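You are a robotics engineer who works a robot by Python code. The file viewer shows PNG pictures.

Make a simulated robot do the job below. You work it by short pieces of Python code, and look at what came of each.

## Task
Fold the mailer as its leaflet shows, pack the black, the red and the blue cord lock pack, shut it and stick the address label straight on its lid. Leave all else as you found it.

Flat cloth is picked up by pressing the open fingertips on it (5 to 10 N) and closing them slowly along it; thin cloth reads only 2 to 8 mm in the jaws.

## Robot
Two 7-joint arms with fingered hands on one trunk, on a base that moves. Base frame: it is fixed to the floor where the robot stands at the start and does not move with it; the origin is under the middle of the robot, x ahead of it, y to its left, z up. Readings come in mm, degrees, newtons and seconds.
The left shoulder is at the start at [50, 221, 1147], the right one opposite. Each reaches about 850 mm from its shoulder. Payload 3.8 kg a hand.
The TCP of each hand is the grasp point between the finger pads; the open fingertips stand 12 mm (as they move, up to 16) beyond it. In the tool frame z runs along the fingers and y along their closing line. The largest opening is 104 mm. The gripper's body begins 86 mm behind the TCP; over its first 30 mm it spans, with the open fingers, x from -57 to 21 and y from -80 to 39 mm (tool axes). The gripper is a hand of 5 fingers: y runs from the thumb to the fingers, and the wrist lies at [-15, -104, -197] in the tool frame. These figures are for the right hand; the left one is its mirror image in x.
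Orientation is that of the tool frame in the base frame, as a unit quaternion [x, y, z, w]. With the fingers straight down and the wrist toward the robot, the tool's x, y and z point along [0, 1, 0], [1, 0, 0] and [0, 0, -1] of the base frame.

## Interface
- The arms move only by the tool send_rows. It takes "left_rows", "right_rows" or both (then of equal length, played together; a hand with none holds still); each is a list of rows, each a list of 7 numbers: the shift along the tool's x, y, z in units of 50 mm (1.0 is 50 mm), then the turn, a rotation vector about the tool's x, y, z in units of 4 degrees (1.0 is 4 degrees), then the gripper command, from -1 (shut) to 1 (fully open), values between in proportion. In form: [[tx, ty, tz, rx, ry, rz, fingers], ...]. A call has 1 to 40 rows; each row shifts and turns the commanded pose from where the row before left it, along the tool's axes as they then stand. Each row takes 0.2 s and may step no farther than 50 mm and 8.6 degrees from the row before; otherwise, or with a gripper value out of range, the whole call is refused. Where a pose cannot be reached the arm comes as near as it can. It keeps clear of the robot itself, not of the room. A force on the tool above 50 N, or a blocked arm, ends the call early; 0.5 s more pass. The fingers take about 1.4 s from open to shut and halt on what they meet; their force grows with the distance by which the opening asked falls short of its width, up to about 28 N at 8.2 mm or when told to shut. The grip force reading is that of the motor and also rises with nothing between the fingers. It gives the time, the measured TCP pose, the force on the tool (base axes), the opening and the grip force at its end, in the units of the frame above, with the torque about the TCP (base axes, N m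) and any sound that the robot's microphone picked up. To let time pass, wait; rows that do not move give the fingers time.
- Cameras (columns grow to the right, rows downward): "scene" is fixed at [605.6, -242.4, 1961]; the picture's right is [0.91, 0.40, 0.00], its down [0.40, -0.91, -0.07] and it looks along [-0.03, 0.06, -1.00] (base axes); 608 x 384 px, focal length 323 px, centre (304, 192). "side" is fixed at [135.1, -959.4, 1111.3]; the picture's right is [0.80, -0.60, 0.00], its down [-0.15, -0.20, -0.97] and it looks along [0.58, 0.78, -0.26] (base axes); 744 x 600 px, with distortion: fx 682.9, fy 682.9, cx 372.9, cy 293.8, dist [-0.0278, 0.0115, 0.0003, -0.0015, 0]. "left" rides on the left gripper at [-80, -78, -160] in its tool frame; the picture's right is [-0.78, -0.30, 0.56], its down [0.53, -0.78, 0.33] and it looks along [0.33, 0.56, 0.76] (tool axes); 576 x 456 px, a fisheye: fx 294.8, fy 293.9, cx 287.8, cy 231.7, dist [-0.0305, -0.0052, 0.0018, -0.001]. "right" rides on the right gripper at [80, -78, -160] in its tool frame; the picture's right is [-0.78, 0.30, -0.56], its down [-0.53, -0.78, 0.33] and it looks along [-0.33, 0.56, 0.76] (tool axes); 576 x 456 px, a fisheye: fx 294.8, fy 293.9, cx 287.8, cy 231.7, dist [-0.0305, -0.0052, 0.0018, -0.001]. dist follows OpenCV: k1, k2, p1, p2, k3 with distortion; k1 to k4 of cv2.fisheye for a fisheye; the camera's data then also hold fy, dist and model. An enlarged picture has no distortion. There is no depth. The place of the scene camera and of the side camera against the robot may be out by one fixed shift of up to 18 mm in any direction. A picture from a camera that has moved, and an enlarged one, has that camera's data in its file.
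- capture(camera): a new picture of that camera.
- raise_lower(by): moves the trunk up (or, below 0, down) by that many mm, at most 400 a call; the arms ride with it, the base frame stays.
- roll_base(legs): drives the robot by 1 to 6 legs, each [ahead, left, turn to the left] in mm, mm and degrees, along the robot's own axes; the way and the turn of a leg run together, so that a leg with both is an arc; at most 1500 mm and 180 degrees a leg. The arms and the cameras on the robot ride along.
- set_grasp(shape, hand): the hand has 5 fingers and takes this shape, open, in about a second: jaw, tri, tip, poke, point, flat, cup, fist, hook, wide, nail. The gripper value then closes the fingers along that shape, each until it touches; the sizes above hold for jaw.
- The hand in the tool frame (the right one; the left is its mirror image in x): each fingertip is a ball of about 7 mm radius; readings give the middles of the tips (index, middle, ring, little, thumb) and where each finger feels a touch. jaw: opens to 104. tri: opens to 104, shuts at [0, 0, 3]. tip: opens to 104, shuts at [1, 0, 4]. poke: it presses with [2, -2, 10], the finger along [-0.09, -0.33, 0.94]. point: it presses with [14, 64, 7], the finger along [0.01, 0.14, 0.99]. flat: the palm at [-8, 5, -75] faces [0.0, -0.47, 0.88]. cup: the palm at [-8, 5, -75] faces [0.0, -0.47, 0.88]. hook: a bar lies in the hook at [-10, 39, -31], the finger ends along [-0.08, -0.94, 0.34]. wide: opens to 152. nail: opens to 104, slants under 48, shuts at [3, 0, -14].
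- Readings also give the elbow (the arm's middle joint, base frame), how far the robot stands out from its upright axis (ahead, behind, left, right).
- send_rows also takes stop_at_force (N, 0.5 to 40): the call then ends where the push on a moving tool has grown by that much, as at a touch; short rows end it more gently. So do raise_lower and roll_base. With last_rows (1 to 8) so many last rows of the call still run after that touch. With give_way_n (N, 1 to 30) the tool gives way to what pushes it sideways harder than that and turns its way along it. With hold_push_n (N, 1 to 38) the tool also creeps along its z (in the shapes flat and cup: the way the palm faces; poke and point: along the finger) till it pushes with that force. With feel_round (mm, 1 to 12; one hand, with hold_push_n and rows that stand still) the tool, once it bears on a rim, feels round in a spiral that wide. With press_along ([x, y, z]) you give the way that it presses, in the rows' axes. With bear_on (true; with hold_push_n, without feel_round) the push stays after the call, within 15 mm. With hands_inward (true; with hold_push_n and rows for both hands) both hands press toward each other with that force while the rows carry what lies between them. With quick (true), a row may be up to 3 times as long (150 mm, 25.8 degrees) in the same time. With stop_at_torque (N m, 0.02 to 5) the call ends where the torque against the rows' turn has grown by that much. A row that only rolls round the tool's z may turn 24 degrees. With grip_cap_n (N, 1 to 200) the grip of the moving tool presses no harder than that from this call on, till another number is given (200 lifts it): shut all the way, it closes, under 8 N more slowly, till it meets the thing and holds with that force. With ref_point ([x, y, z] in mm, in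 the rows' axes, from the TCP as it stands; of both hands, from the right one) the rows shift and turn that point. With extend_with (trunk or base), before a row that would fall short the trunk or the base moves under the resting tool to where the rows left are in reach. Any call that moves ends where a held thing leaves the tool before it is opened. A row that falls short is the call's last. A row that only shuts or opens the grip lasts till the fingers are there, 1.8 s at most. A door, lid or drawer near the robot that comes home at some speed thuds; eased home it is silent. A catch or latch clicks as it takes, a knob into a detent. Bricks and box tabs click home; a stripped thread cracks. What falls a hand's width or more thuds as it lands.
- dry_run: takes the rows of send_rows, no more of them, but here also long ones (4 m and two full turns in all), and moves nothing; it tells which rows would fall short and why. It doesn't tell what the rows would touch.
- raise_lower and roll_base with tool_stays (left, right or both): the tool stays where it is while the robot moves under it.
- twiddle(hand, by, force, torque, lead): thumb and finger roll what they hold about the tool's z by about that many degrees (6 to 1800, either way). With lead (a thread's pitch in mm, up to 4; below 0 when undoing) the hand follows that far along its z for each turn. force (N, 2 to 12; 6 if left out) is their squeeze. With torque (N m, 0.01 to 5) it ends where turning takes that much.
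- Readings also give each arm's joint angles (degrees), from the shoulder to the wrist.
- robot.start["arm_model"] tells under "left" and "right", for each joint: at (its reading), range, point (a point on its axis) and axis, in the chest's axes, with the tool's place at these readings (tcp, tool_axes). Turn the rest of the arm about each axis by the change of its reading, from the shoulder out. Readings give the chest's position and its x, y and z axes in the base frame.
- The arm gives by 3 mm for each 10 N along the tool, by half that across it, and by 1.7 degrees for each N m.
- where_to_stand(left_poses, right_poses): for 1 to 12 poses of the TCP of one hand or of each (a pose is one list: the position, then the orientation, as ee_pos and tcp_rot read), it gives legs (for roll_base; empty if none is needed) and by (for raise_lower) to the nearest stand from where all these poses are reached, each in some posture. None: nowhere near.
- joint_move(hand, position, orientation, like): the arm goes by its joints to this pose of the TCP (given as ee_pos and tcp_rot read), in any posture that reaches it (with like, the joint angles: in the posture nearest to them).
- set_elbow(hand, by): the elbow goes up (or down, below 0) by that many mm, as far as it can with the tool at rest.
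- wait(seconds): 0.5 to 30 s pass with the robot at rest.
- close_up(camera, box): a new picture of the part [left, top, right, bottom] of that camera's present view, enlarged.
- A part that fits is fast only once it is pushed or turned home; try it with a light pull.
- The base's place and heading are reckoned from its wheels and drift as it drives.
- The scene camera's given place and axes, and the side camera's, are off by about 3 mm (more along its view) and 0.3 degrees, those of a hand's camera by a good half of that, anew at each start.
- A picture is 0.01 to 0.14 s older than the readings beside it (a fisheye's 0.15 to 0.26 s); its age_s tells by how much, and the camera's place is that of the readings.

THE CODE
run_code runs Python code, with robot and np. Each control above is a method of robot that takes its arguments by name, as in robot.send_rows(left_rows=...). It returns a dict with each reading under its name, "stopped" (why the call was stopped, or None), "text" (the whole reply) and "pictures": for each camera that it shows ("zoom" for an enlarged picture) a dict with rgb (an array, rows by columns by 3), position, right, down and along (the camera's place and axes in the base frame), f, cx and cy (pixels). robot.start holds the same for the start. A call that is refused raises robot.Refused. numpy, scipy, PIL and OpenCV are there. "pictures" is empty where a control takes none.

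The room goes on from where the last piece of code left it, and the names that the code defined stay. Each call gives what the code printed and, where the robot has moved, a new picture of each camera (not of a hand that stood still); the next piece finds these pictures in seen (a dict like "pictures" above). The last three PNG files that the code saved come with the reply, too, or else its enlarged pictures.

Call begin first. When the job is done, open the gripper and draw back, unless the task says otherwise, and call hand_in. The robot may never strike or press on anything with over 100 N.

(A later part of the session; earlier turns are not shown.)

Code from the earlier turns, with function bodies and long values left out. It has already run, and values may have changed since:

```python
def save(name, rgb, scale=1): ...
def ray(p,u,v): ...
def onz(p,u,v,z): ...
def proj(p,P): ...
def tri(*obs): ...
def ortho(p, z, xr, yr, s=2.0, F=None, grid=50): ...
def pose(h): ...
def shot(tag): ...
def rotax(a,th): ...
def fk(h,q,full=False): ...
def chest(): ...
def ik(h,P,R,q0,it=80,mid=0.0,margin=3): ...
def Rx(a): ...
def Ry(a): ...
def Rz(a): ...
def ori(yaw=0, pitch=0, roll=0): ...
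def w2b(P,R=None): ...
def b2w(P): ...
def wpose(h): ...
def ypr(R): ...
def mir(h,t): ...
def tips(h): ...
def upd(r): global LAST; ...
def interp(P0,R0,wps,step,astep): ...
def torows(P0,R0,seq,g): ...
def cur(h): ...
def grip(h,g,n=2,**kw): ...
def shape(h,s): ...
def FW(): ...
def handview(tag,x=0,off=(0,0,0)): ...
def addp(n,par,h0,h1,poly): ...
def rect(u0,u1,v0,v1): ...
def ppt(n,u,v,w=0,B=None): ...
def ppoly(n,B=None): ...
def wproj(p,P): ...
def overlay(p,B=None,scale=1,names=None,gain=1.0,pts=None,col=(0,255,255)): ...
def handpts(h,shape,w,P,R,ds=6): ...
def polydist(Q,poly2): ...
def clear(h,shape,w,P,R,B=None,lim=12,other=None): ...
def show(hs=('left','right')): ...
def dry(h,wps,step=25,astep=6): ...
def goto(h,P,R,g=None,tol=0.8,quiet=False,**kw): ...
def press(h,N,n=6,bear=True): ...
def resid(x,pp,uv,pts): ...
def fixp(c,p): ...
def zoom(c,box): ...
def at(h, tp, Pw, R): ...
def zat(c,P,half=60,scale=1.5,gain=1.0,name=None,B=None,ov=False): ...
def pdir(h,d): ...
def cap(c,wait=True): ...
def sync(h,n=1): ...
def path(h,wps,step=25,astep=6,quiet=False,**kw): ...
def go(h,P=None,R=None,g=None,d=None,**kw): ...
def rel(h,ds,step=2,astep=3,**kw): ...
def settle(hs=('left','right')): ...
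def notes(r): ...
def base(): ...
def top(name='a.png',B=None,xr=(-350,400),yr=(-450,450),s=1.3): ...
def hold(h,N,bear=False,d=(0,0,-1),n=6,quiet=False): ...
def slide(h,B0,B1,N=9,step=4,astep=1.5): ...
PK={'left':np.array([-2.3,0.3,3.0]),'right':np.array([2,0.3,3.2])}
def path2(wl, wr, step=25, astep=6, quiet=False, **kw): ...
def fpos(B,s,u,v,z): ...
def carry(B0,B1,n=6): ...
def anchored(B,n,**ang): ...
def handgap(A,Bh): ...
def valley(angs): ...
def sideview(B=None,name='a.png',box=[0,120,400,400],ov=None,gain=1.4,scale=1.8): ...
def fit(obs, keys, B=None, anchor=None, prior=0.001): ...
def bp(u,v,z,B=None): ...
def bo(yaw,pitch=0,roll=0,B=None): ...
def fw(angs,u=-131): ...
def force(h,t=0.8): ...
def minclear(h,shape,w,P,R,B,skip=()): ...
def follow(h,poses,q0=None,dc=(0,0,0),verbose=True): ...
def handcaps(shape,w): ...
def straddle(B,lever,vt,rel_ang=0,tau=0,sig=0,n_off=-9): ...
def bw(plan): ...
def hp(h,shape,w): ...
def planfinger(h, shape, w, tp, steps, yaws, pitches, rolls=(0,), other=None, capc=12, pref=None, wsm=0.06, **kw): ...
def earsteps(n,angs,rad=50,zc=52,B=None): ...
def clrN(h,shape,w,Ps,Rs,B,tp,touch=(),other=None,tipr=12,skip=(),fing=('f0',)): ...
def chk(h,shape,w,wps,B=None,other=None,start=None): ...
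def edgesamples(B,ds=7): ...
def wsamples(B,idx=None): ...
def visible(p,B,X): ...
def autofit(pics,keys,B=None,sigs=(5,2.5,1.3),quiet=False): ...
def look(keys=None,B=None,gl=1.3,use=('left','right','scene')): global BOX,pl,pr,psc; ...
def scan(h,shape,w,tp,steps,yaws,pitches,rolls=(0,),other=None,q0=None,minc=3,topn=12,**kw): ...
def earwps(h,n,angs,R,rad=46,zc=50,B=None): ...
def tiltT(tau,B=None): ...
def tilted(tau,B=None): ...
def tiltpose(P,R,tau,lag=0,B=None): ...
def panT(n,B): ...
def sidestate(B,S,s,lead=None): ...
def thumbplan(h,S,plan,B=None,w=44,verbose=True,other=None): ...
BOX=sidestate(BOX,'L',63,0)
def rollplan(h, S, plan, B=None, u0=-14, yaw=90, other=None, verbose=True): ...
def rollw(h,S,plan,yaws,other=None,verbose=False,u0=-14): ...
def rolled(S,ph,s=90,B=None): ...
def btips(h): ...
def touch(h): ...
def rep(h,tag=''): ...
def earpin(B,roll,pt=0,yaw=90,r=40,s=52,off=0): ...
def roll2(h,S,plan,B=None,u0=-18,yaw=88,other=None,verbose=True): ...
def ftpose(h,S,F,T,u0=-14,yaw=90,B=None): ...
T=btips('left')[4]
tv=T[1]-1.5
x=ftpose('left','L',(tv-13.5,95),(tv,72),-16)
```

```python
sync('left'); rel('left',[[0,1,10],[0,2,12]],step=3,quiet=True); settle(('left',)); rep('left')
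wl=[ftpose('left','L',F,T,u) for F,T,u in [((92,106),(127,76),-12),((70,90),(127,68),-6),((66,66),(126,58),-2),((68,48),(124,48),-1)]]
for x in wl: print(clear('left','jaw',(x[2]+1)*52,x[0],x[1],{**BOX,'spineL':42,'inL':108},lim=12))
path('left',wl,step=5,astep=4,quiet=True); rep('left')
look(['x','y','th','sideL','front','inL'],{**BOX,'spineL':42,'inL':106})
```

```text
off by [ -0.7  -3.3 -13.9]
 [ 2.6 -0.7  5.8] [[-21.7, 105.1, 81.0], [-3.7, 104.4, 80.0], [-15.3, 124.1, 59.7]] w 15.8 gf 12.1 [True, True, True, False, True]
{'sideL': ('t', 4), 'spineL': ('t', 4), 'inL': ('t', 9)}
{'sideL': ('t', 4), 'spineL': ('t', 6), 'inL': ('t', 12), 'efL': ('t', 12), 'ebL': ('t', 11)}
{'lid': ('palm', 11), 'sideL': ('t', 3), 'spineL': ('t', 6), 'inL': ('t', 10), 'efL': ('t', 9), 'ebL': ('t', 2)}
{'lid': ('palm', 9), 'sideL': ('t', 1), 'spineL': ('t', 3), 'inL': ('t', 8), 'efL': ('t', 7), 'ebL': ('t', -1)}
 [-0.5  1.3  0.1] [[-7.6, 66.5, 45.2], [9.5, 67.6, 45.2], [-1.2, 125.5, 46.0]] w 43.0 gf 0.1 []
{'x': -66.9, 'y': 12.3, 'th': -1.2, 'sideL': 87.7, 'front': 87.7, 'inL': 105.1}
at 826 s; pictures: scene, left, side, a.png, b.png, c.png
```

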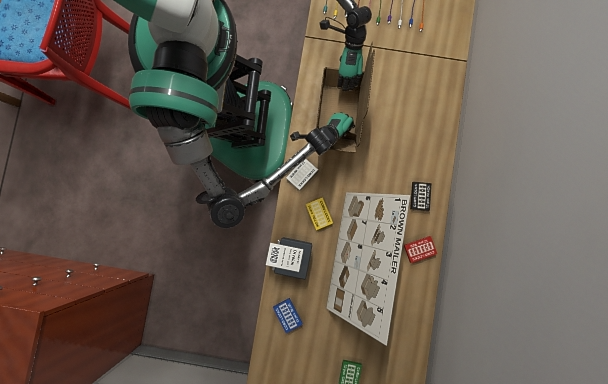

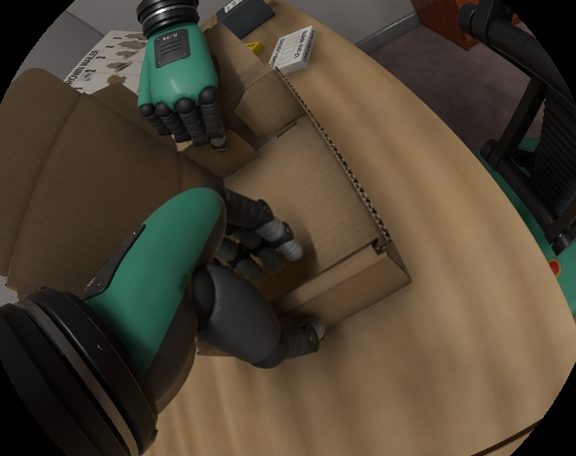

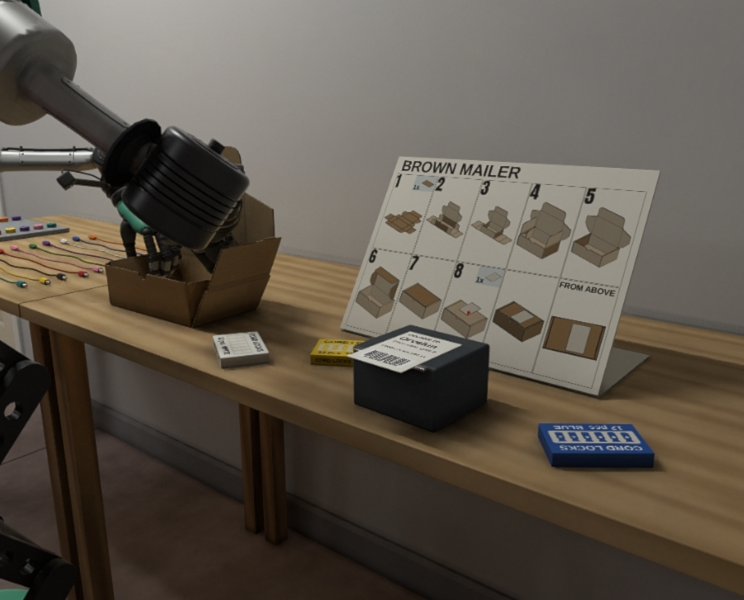

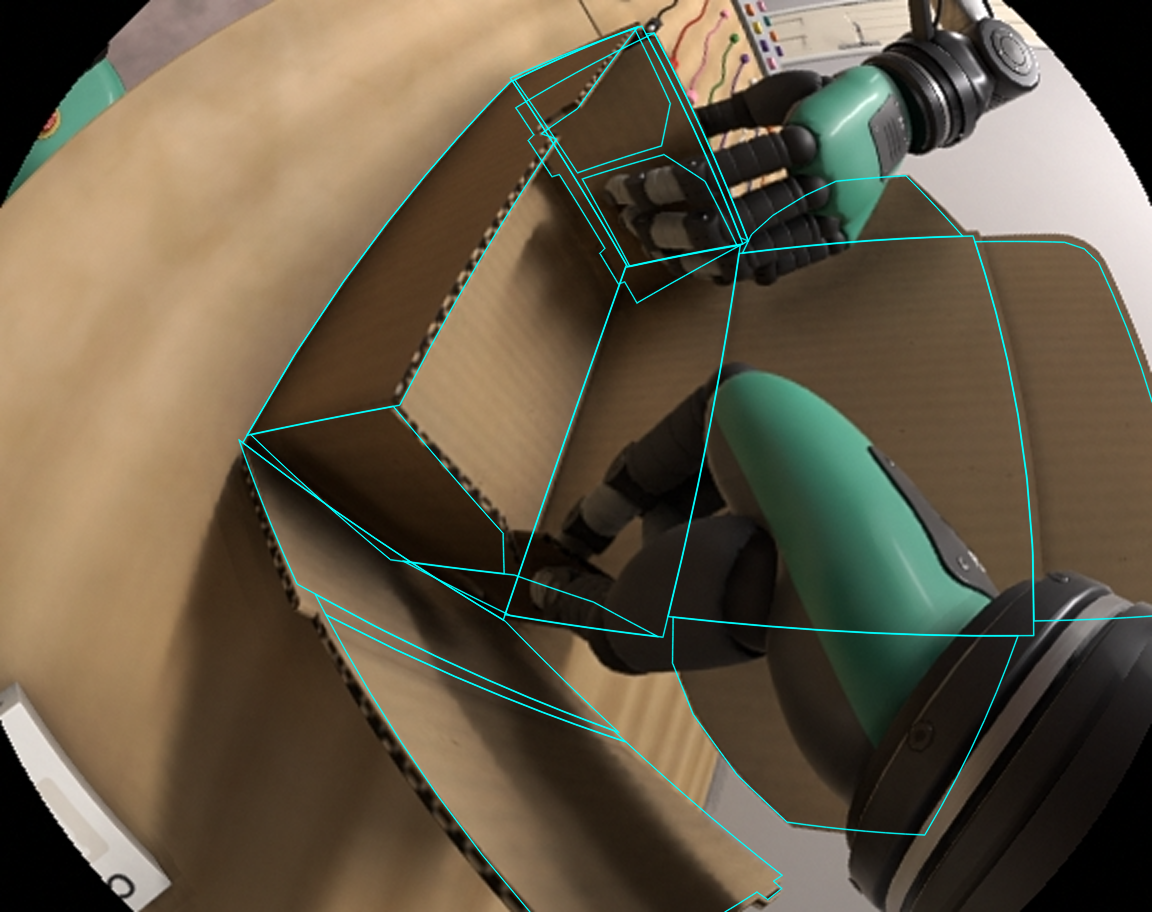

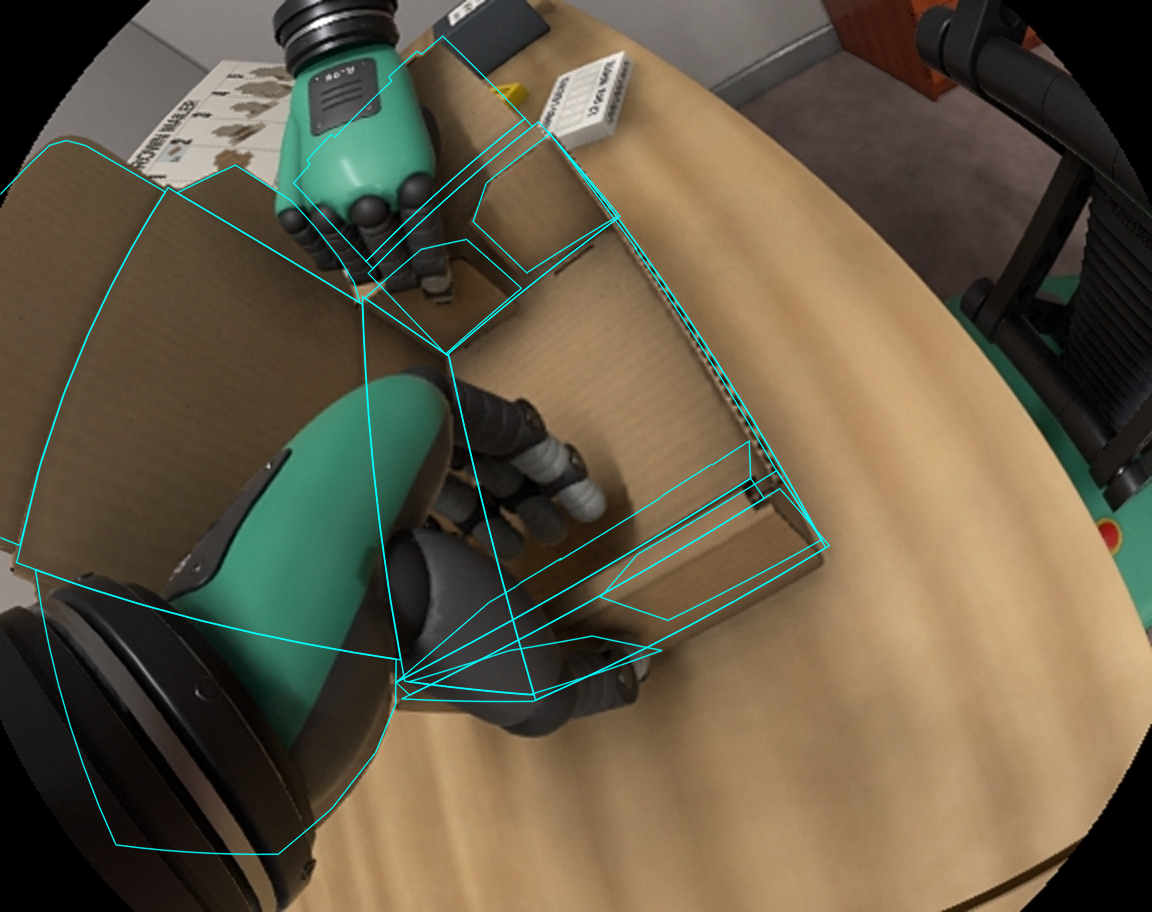

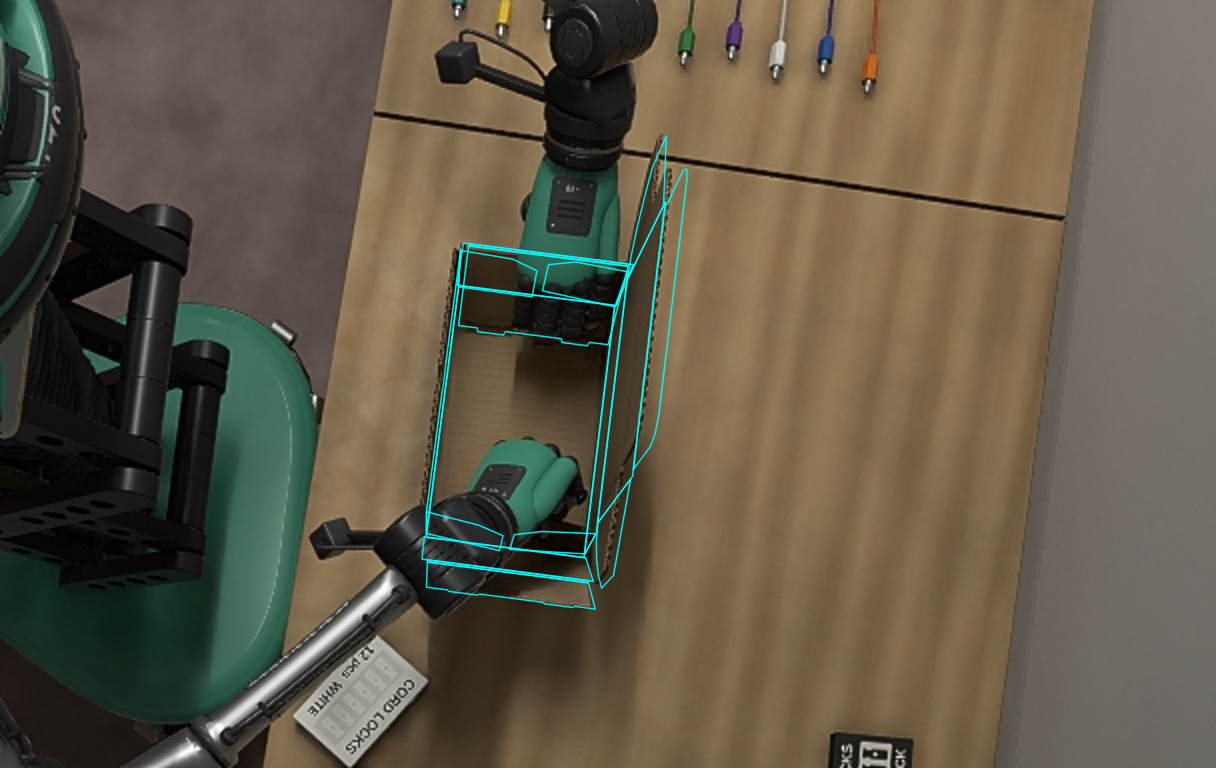

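```python
wl=[ftpose('left','L',F,T,-1) for F,T in [((78,45),(123.5,46)),((87,41),(123,42)),((94,37),(122.5,38)),((101,33),(122,34))]]
for x in wl:
    path('left',[x],step=2.5,astep=3,quiet=True); rep('left')
z=zat('right',bp(20,106,3),half=38,scale=2.0,gain=2.5,name='a.png')
```

```text
[-0.1  0.7 -0.2] [[-6.2, 77.1, 43.0], [9.8, 77.6, 42.7], [-0.9, 124.7, 45.9]] w 33.2 gf 0.0 [False, False, False, False, True]
 [-0.5  3.6  1.7] [[-9.0, 89.9, 38.9], [9.0, 89.8, 39.2], [-2.7, 122.5, 40.6]] w 19.6 gf 1.8 [False, True, False, False, True]
 [-1.8  1.   1.4] [[-7.2, 93.4, 37.0], [10.0, 95.1, 37.6], [-1.4, 120.7, 37.7]] w 13.8 gf 1.5 [False, False, True, False, True]
 [-1.1 -0.4  5.6] [[-7.7, 99.9, 35.1], [9.9, 98.8, 35.2], [-1.4, 119.5, 36.3]] w 9.6 gf 9.8 [True, True, True, False, True]
at 833 s; pictures: scene, left, side, a.png
```

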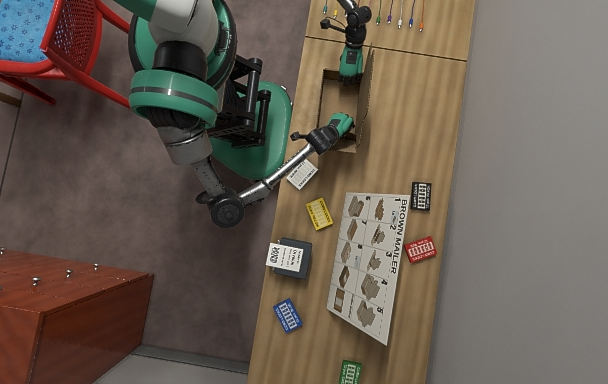

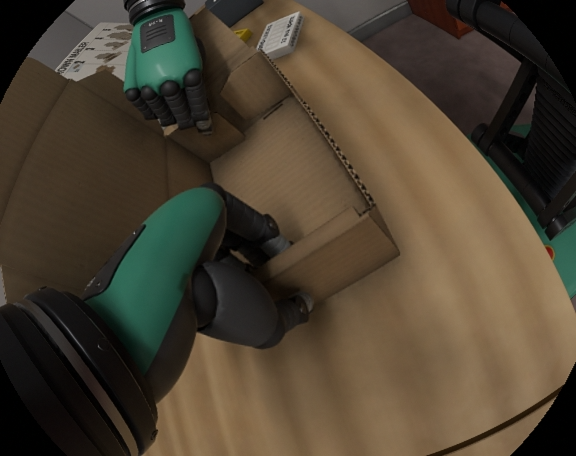

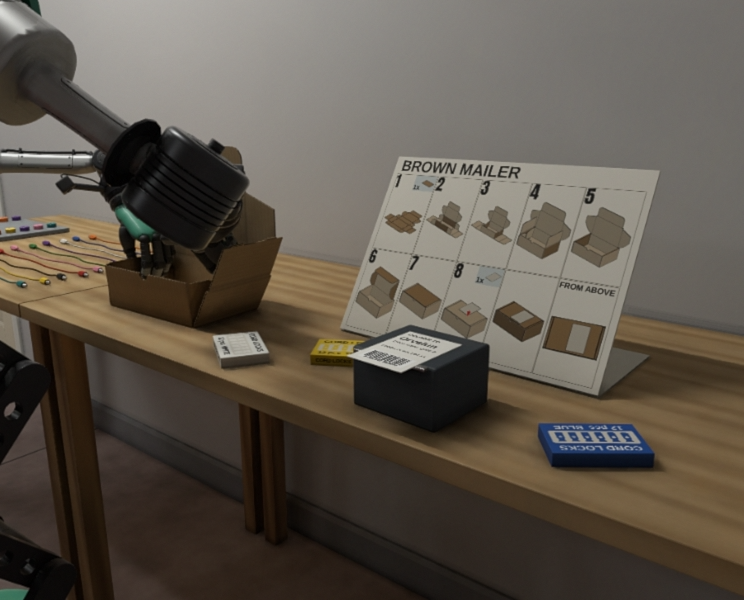

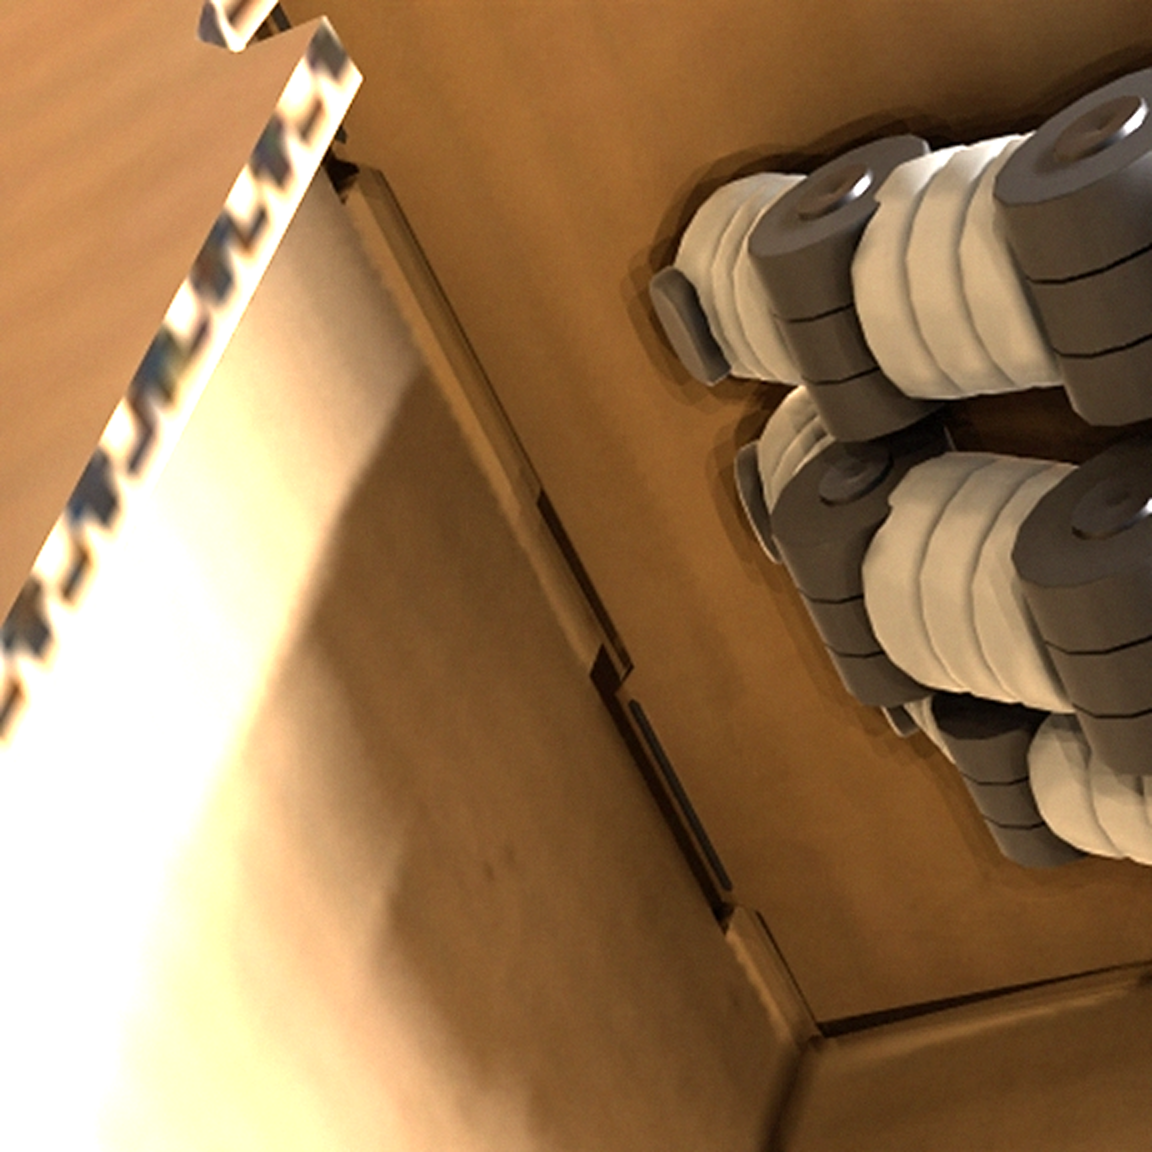

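```python
grip('left',-1,3,grip_cap_n=13); hold('left',7,bear=True,quiet=True); rep('left')
sync('right'); rel('right',[[0,0,9]],step=3,quiet=True); rep('right')
grip('right',-0.62,3); settle(('right',))
P,R=cur('right'); path('right',[(P+[-12,0,40],R),(P+[-45,10,110],R),(np.array([-150,-60,190.]),bo(35,15))],step=12,quiet=True)
shape('right','poke'); rep('left')
look(['x','y','th','front','back','ebR'],{**BOX,'spineL':57,'inL':124,'sideL':90,'ebR':88})
othL=('left','jaw',8,*wpose('left'))
st=[(bp(-52,108,81+7.5+dz),BOX,('spineL','inL','sideL','front','efL')) for dz in(25,0)]
scan('right','poke',0,PK['right'],st,range(0,41,10),range(20,41,5),(-10,0,10),other=othL,topn=30,minc=-3)
```

```text
[1.1 0.3 6.2] [[-7.8, 99.8, 34.9], [9.8, 98.7, 35.0], [-1.4, 119.5, 36.1]] w 9.0 gf 13.5 [True, True, True, True, True]
off by [-1.5 -0.8 -9.6]
 [ 2.  -2.   1.7] [[26.1, -97.6, 49.5], [8.2, -101.0, 109.4], [25.4, -108.7, 51.3]] w 0.2 gf 28.4 [True, False, False, False, True]
off by [16.6 -6.1 -7.4]
  > right hand out of reach, approached as far as the arm can: row 19 (row 19: joint 4 at its end (1 is at the shoulder); short by 3.0 mm and 2.0 degrees)
 [-0.1 -0.3  6.6] [[-7.2, 100.7, 34.8], [10.0, 98.5, 34.6], [-1.2, 119.3, 35.8]] w 9.4 gf 13.1 [True, True, True, True, True]
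{'x': -67.8, 'y': 10.7, 'th': -0.5, 'front': 86.4, 'back': 92.9, 'ebR': 89.1}
[ 0. 40.  0.] clr 9.9 hand:f1 step 1 ikerr 0.0 margin 25 [ -3   2 -59 112 -72 -64  65] elz 137
[ 0. 40. 10.] clr 9.5 hand:f1 step 1 ikerr 0.0 margin 26 [ -7   3 -56 114 -72 -58  73] elz 138
[ 10.  40. -10.] clr 9.4 hand:f1 step 1 ikerr 0.0 margin 29 [ -3   6 -58 115 -65 -57  50] elz 137
[10. 40.  0.] clr 7.8 hand:f1 step 1 ikerr 0.0 margin 27 [ -7   6 -54 117 -64 -51  57] elz 138
[ 20.  40. -10.] clr 7.3 hand:f2 step 1 ikerr 0.0 margin 24 [ -6   9 -52 120 -55 -45  41] elz 140
[  0.  40. -10.] clr 7.1 hand:palm step 0 ikerr 0.0 margin 24 [  0   1 -61 109 -72 -68  56] elz 137
[10. 40. 10.] clr 6.2 hand:f1 step 1 ikerr 0.0 margin 26 [-10   6 -50 118 -62 -45  64] elz 140
[ 0. 35.  0.] clr 6.1 hand:f1 step 1 ikerr 0.0 margin 24 [ -1   1 -59 113 -64 -68  59] elz 137
[ 0. 35. 10.] clr 5.8 hand:f1 step 1 ikerr 0.0 margin 26 [ -4   3 -56 116 -63 -62  67] elz 137
[ 10.  35. -10.] clr 5.6 hand:f1 step 1 ikerr 0.0 margin 28 [  0   5 -59 116 -58 -63  46] elz 137
[  0.  35. -10.] clr 5.4 hand:palm step 0 ikerr 0.0 margin 22 [  2  -1 -61 110 -66 -73  52] elz 137
[20. 40.  0.] clr 4.3 hand:f2 step 1 ikerr 0.0 margin 23 [ -9   9 -48 121 -50 -39  45] elz 142
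[ 30.  40. -10.] clr 4.2 hand:f2 step 1 ikerr 0.0 margin 22 [ -7  13 -47 122 -37 -35  27] elz 142
[10. 35.  0.] clr 4.0 hand:f1 step 1 ikerr 0.0 margin 25 [ -3   6 -55 119 -55 -58  52] elz 137
[ 20.  35. -10.] clr 3.7 hand:f2 step 1 ikerr 0.0 margin 23 [ -1  10 -55 121 -47 -53  37] elz 138
[  0.  30. -10.] clr 2.5 hand:f1 step 1 ikerr 0.0 margin 21 [  4  -2 -61 111 -60 -77  48] elz 137
[10. 35. 10.] clr 2.4 hand:f1 step 1 ikerr 0.0 margin 24 [ -6   7 -51 120 -52 -51  58] elz 139
[ 0. 30.  0.] clr 2.4 hand:f1 step 1 ikerr 0.0 margin 24 [  1   1 -59 115 -57 -72  55] elz 137
[ 0. 30. 10.] clr 2.0 hand:f1 step 1 ikerr 0.0 margin 26 [ -2   3 -56 117 -55 -66  62] elz 137
[ 10.  30. -10.] clr 1.8 hand:f1 step 1 ikerr 0.0 margin 27 [  3   4 -59 116 -52 -69  42] elz 137
[20. 40. 10.] clr 1.0 hand:f2 step 1 ikerr 0.0 margin 22 [-12   8 -44 122 -44 -34  48] elz 144
[20. 35.  0.] clr 0.7 hand:f2 step 1 ikerr 0.0 margin 22 [ -4  10 -51 122 -42 -48  42] elz 139
[ 30.  35. -10.] clr 0.6 hand:f2 step 1 ikerr 0.0 margin 21 [ -1  14 -50 123 -32 -45  26] elz 141
[10. 30.  0.] clr 0.2 hand:f1 step 1 ikerr 0.0 margin 25 [  1   6 -56 119 -47 -64  48] elz 137
[ 40.  40. -10.] clr 0.0 hand:f3 step 1 ikerr 0.0 margin 21 [ -3  19 -45 123 -15 -30  13] elz 147
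[30. 40.  0.] clr -0.1 hand:f2 step 1 ikerr 0.0 margin 21 [ -8  13 -44 123 -29 -32  29] elz 143
[ 20.  30. -10.] clr -0.2 hand:f2 step 1 ikerr 0.0 margin 23 [  3   9 -56 121 -41 -61  35] elz 138
[  0.  25. -10.] clr -1.3 hand:f1 step 1 ikerr 0.0 margin 19 [  6  -4 -60 111 -55 -82  45] elz 137
[10. 30. 10.] clr -1.3 hand:f1 step 1 ikerr 0.0 margin 22 [ -2   8 -52 122 -43 -58  54] elz 137
[ 0. 25.  0.] clr -1.4 hand:f1 step 1 ikerr 0.0 margin 23 [  4   0 -58 115 -51 -77  52] elz 137
at 847 s; pictures: scene, right, side, a.png, b.png, c.png
```

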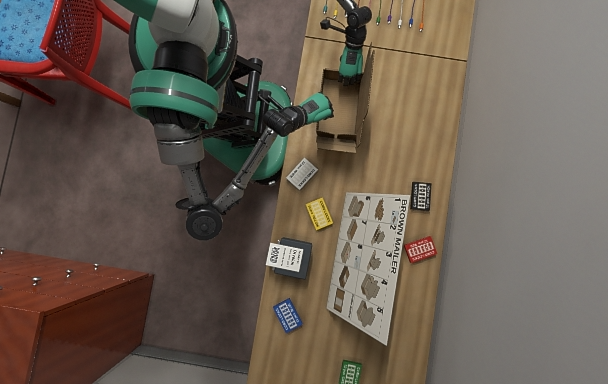

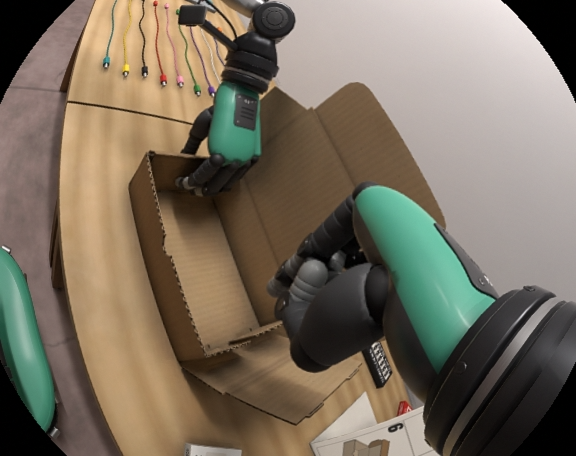

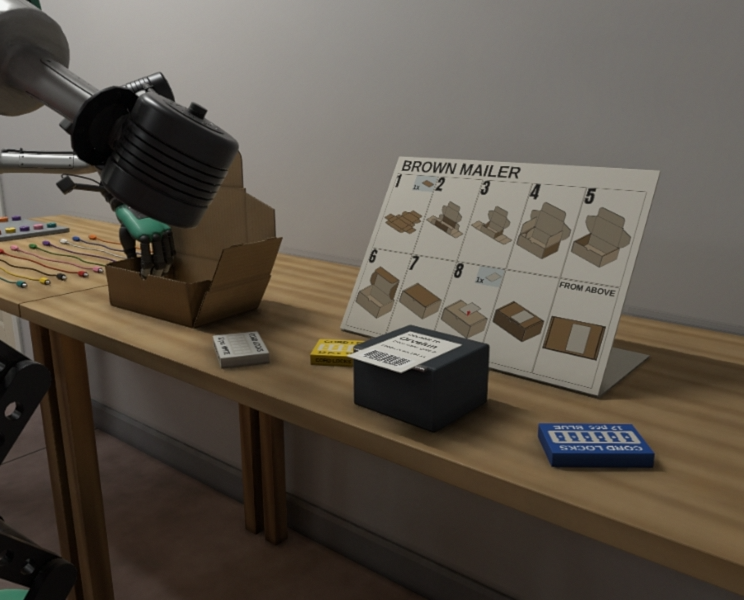

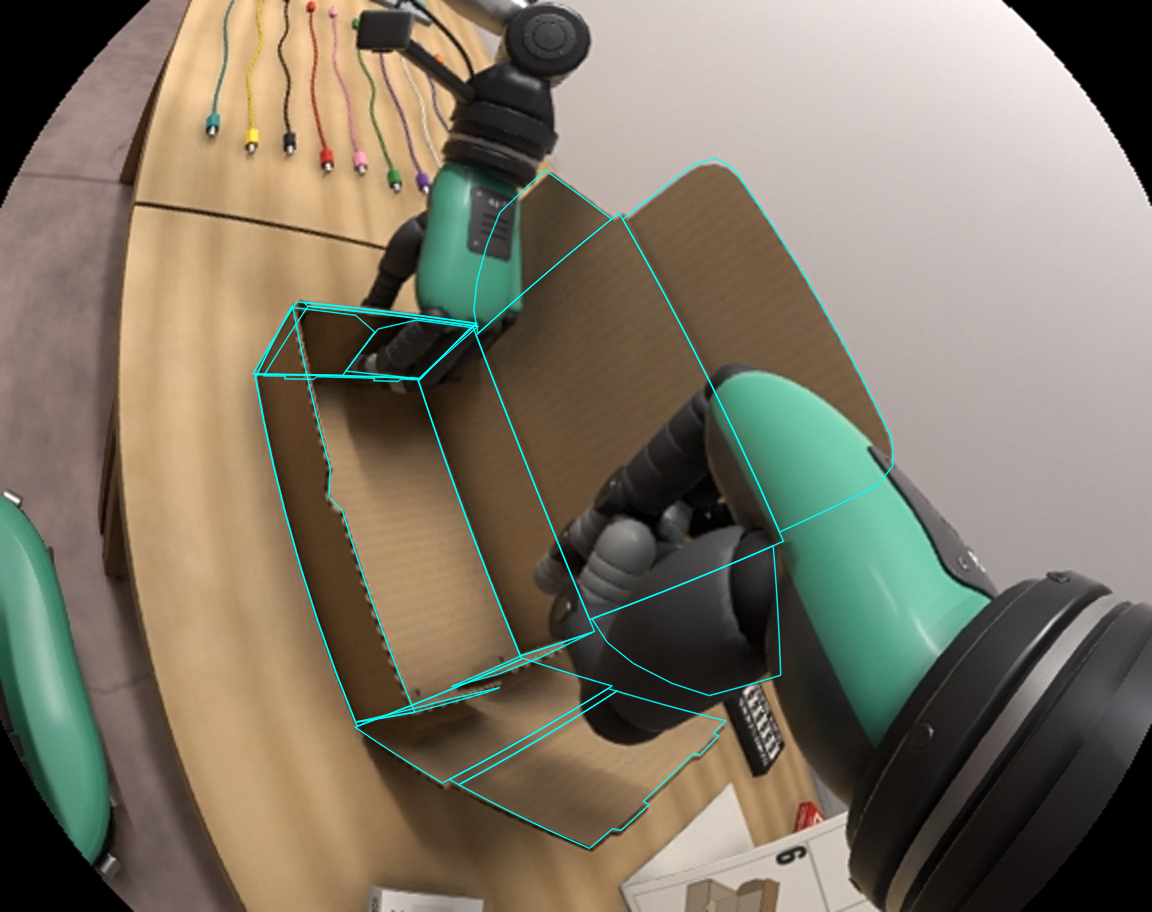

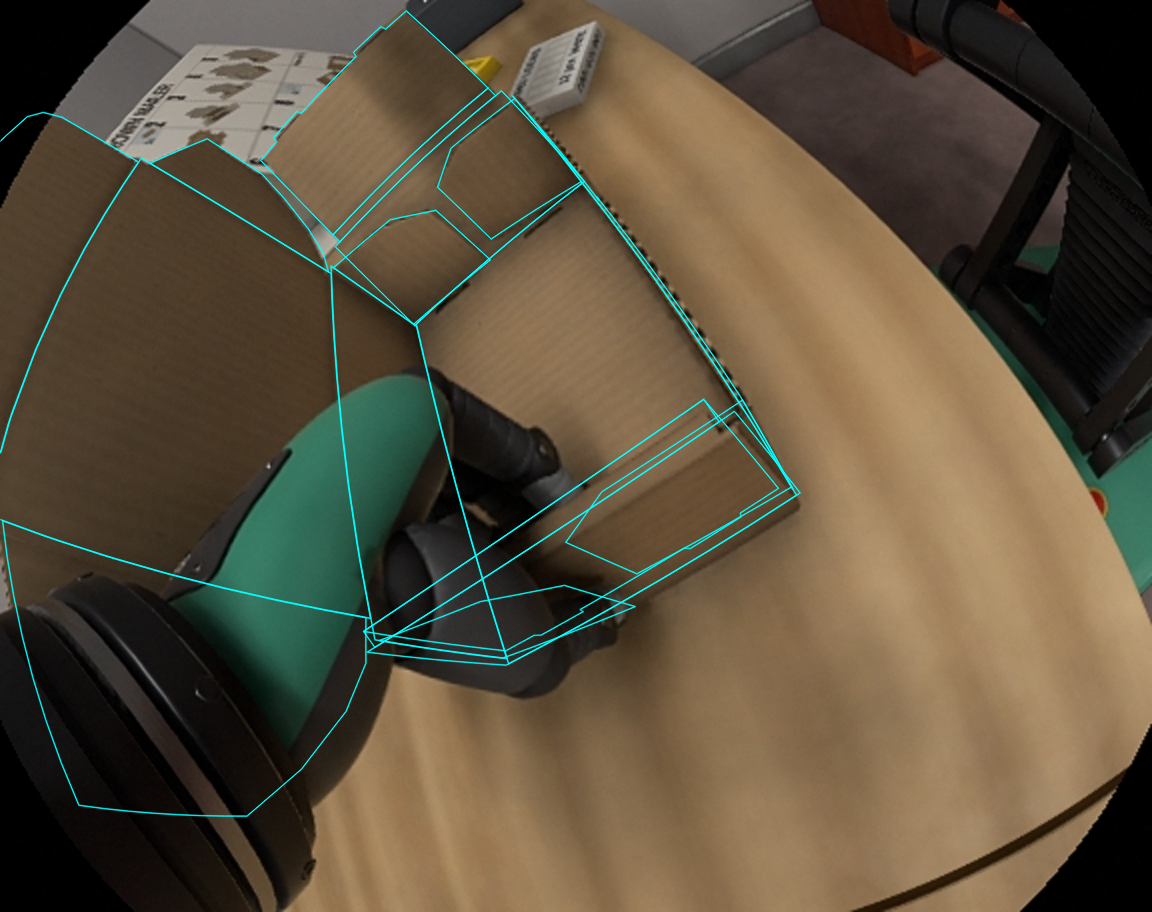

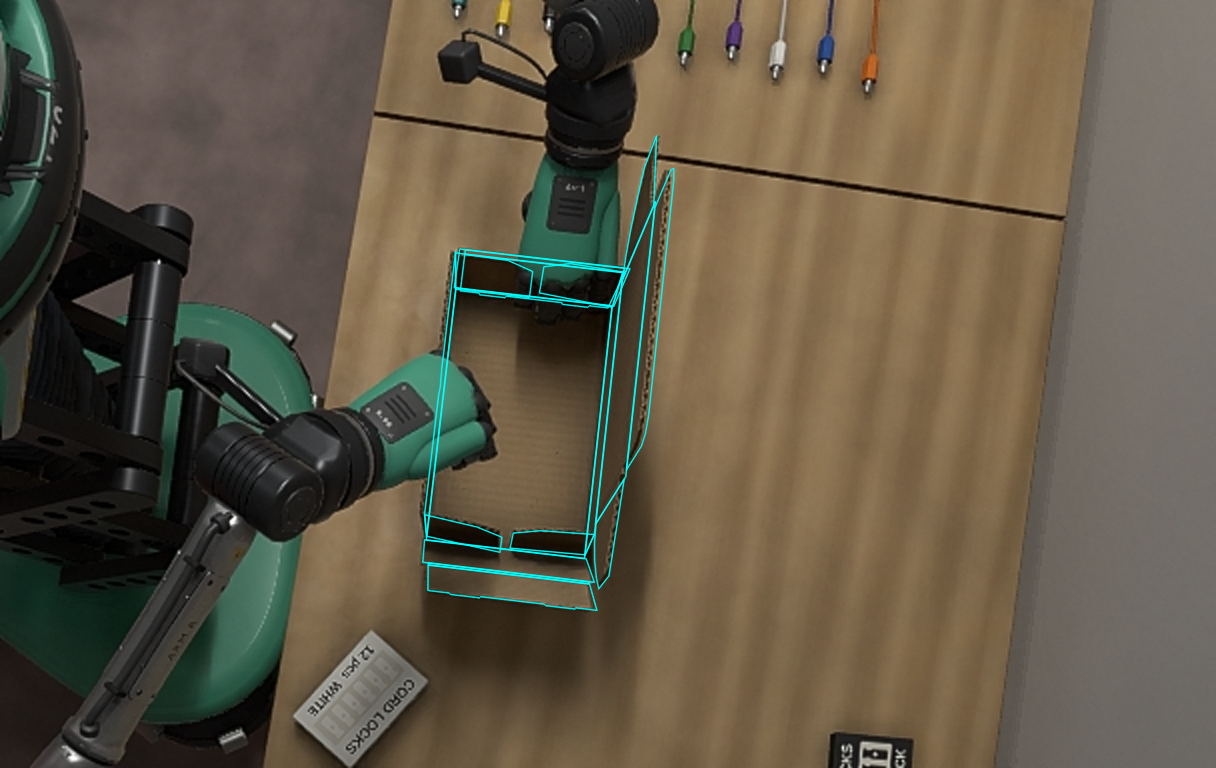

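```python
import inspect
settle(('right',))
show('right'); show('left')
print(PK)
look()
```

```text
R P [-133.8  -66.2  182.4] ypr [44.4 13.1 -7.3] F [ 0.7  1.  -0.7] w 0.2 idx [-134.1  -64.3  179.5] th [-150.5  -67.3  220.3] el [-421 -436  293] q [ 19  62 -32 144  41 -57  18] 
L P [-65.6 121.1  38.2] ypr [-91.3  -2.2  -0. ] F [ 0.1 -0.6  6.5] w 8.8 idx [-72.  113.1  34.9] th [-65.6 131.5  35.9] el [-299  427  268] q [ 48  40 -61  92  84 -65 -54] {'touch': [[-5.3, 5.5, 3.5], [10.4, 3.8, 4.5], [27.1, 3.7, -0.3], [42.3, 3.4, -11.8], [-0.3, -5.2, 1.4]]}
{'left': array([-2.3,  0.3,  3. ]), 'right': array([2. , 0.3, 3.2])}
at 848 s; pictures: scene, side, a.png, b.png, c.png
```

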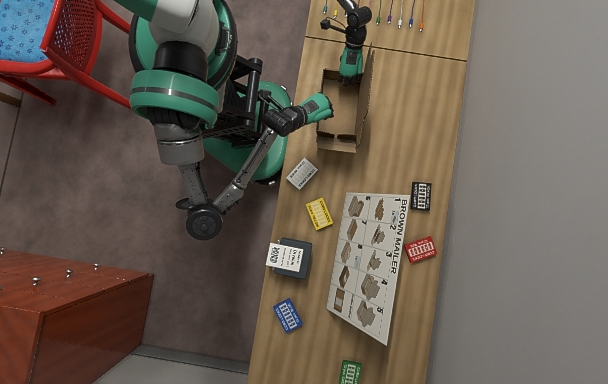

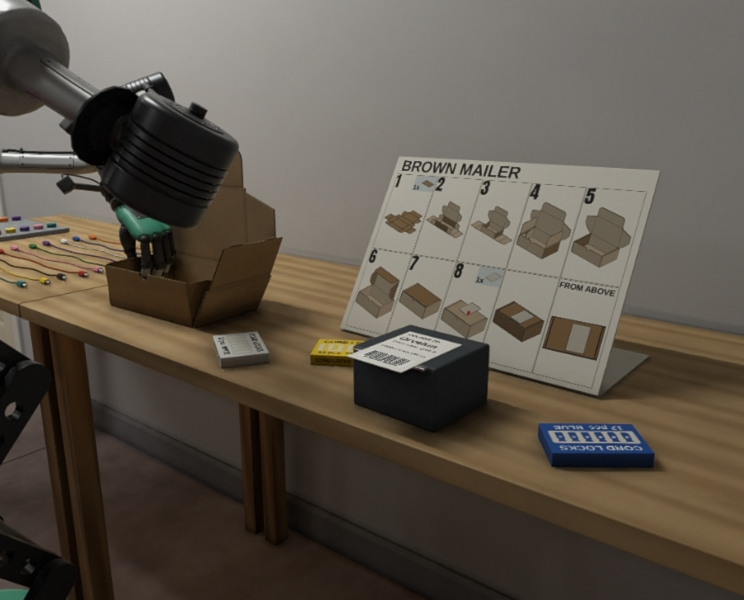

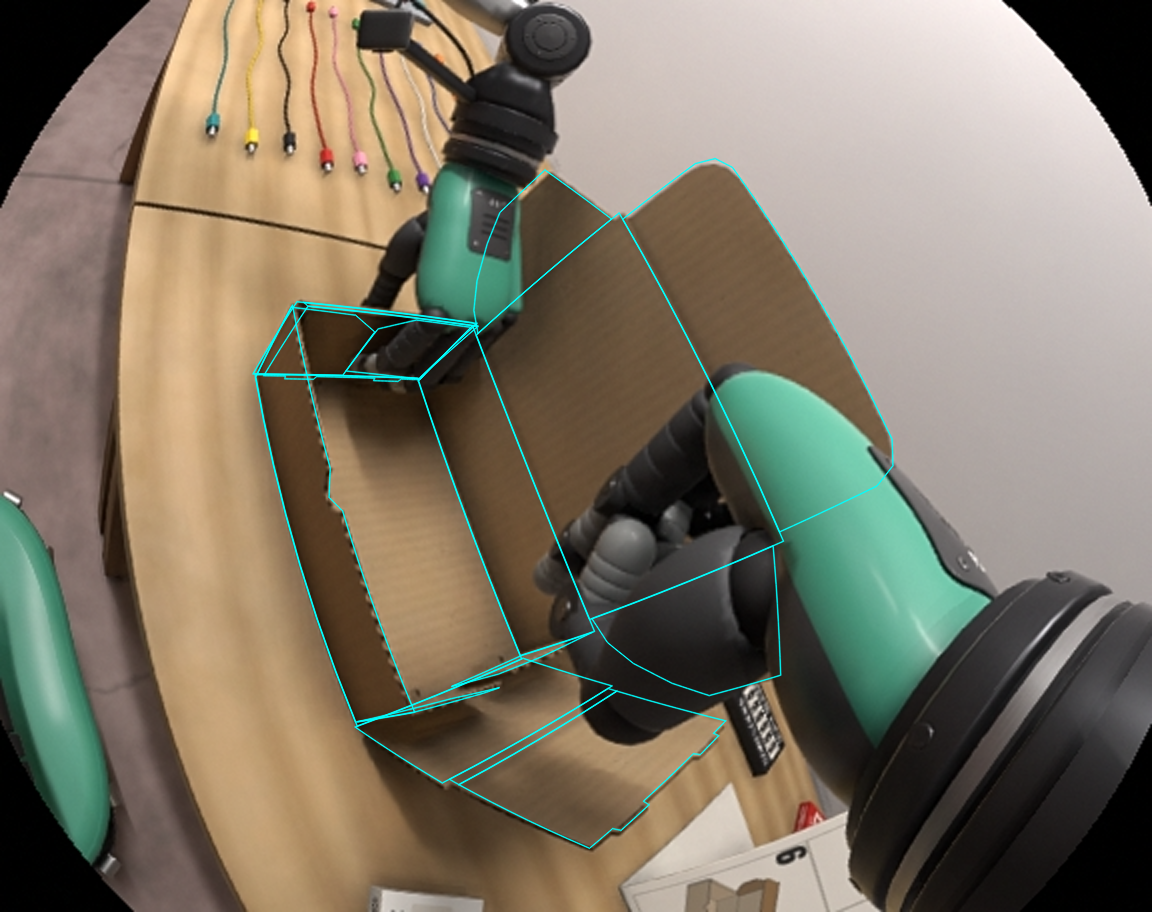

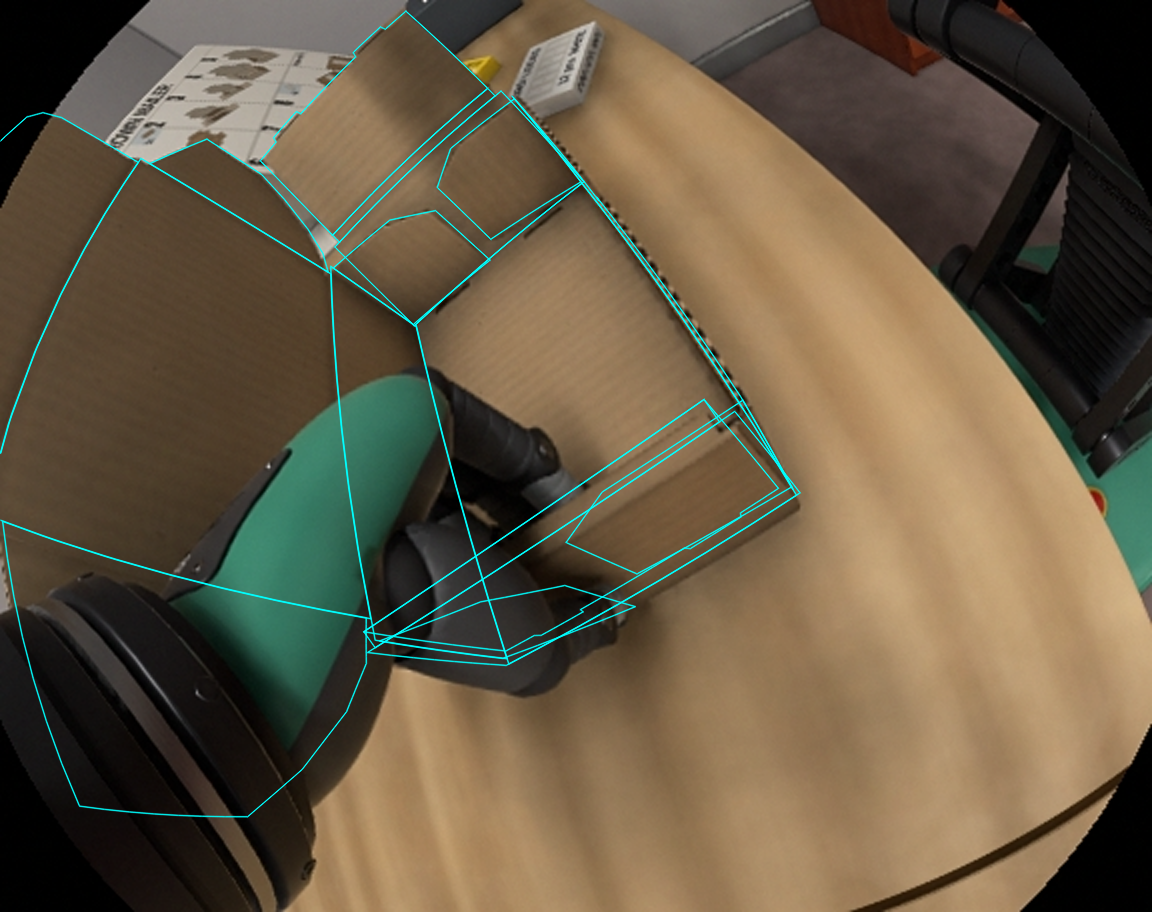

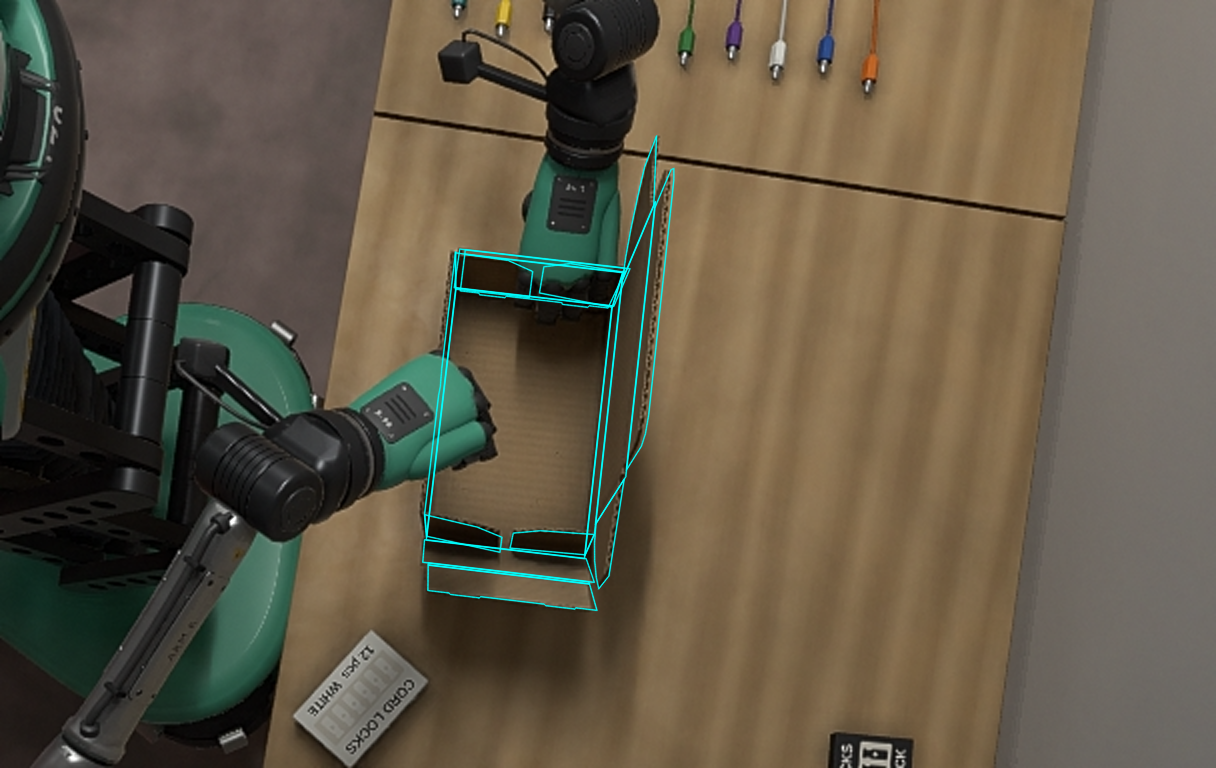

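```python
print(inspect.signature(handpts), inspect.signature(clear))
oth=('left','jaw',9,*wpose('left'))
Q=bp(-52,108,88.5)
steps=[(Q+[0,0,25],BOX,()),(Q,BOX,('spineL','inL','sideL','efL')),(Q-[0,0,6],BOX,('spineL','inL','sideL','efL'))]
scan('right','poke',0,PK['right'],steps,[-10,0,10,20,30],[25,30,35,40,45],[-10,0,10],other=oth,topn=15,minc=0)
```

```text
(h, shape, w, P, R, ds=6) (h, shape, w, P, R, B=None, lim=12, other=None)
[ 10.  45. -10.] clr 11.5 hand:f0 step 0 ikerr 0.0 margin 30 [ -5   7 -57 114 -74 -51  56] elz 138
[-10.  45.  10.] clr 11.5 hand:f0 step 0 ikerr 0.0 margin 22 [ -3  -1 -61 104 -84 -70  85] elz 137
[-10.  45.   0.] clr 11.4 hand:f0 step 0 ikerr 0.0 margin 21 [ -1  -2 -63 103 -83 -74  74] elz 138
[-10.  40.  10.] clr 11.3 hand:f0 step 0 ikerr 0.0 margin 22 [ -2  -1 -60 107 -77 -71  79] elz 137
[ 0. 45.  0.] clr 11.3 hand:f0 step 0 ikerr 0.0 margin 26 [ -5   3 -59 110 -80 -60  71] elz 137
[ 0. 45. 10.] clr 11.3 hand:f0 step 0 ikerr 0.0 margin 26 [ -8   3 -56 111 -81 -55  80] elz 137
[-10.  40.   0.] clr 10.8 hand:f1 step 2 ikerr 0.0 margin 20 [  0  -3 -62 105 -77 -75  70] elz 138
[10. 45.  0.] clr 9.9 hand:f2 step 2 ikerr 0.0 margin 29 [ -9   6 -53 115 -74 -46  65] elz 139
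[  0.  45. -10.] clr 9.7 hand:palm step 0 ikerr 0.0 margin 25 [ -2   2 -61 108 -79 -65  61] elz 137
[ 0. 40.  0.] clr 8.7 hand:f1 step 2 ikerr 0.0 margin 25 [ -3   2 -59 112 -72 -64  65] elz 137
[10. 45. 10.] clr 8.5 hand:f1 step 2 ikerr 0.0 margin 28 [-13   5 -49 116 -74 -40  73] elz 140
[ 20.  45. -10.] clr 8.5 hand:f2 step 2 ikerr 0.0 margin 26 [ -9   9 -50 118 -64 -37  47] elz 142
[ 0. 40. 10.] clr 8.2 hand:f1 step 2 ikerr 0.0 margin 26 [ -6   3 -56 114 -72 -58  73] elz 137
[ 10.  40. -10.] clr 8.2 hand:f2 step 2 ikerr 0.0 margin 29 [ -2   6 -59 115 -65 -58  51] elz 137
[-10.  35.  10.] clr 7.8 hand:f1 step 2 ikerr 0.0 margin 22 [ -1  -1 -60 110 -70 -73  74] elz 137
at 848 s; pictures: none, as the robot has not moved
```

```python
R=bo(5,43,-5)
P1=at('right',PK['right'],Q+[0,-60,60],R); P2=at('right',PK['right'],Q+[0,0,22],R)
chk('right','poke',0,[(P1,R),(P2,R)],other=oth)
print(dry('right',[(P1,R),(P2,R)]) if False else '')
res=follow('right',[(p,r) for p,r,_ in interp(*cur('right'),[(P1,R),(P2,R)],40,10)],verbose=False)
for r in res: print(r[0].round(),round(r[1],1),r[3].round())
```

```text
clear [(30.9, 'hand:f0'), (5.3, 'hand:f0')]

[  5.  35. -23. 141.  25. -67.   6.] 18.7 [-452. -342.  185.]
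[ -7.  18. -27. 141.  -1. -61.   3.] 19.9 [-509. -261.  149.]
[-11.  19. -37. 141. -24. -55.  19.] 2.4 [-531. -259.  151.]
[-13.  14. -44. 135. -46. -51.  33.] 0.0 [-545. -232.  148.]
[-11.  10. -51. 127. -67. -53.  51.] 0.0 [-540. -209.  144.]
[ -6.   9. -56. 120. -70. -57.  57.] 0.0 [-516. -202.  139.]
[ -1.   6. -60. 112. -72. -60.  63.] 0.0 [-495. -189.  137.]
at 848 s; pictures: none, as the robot has not moved
```

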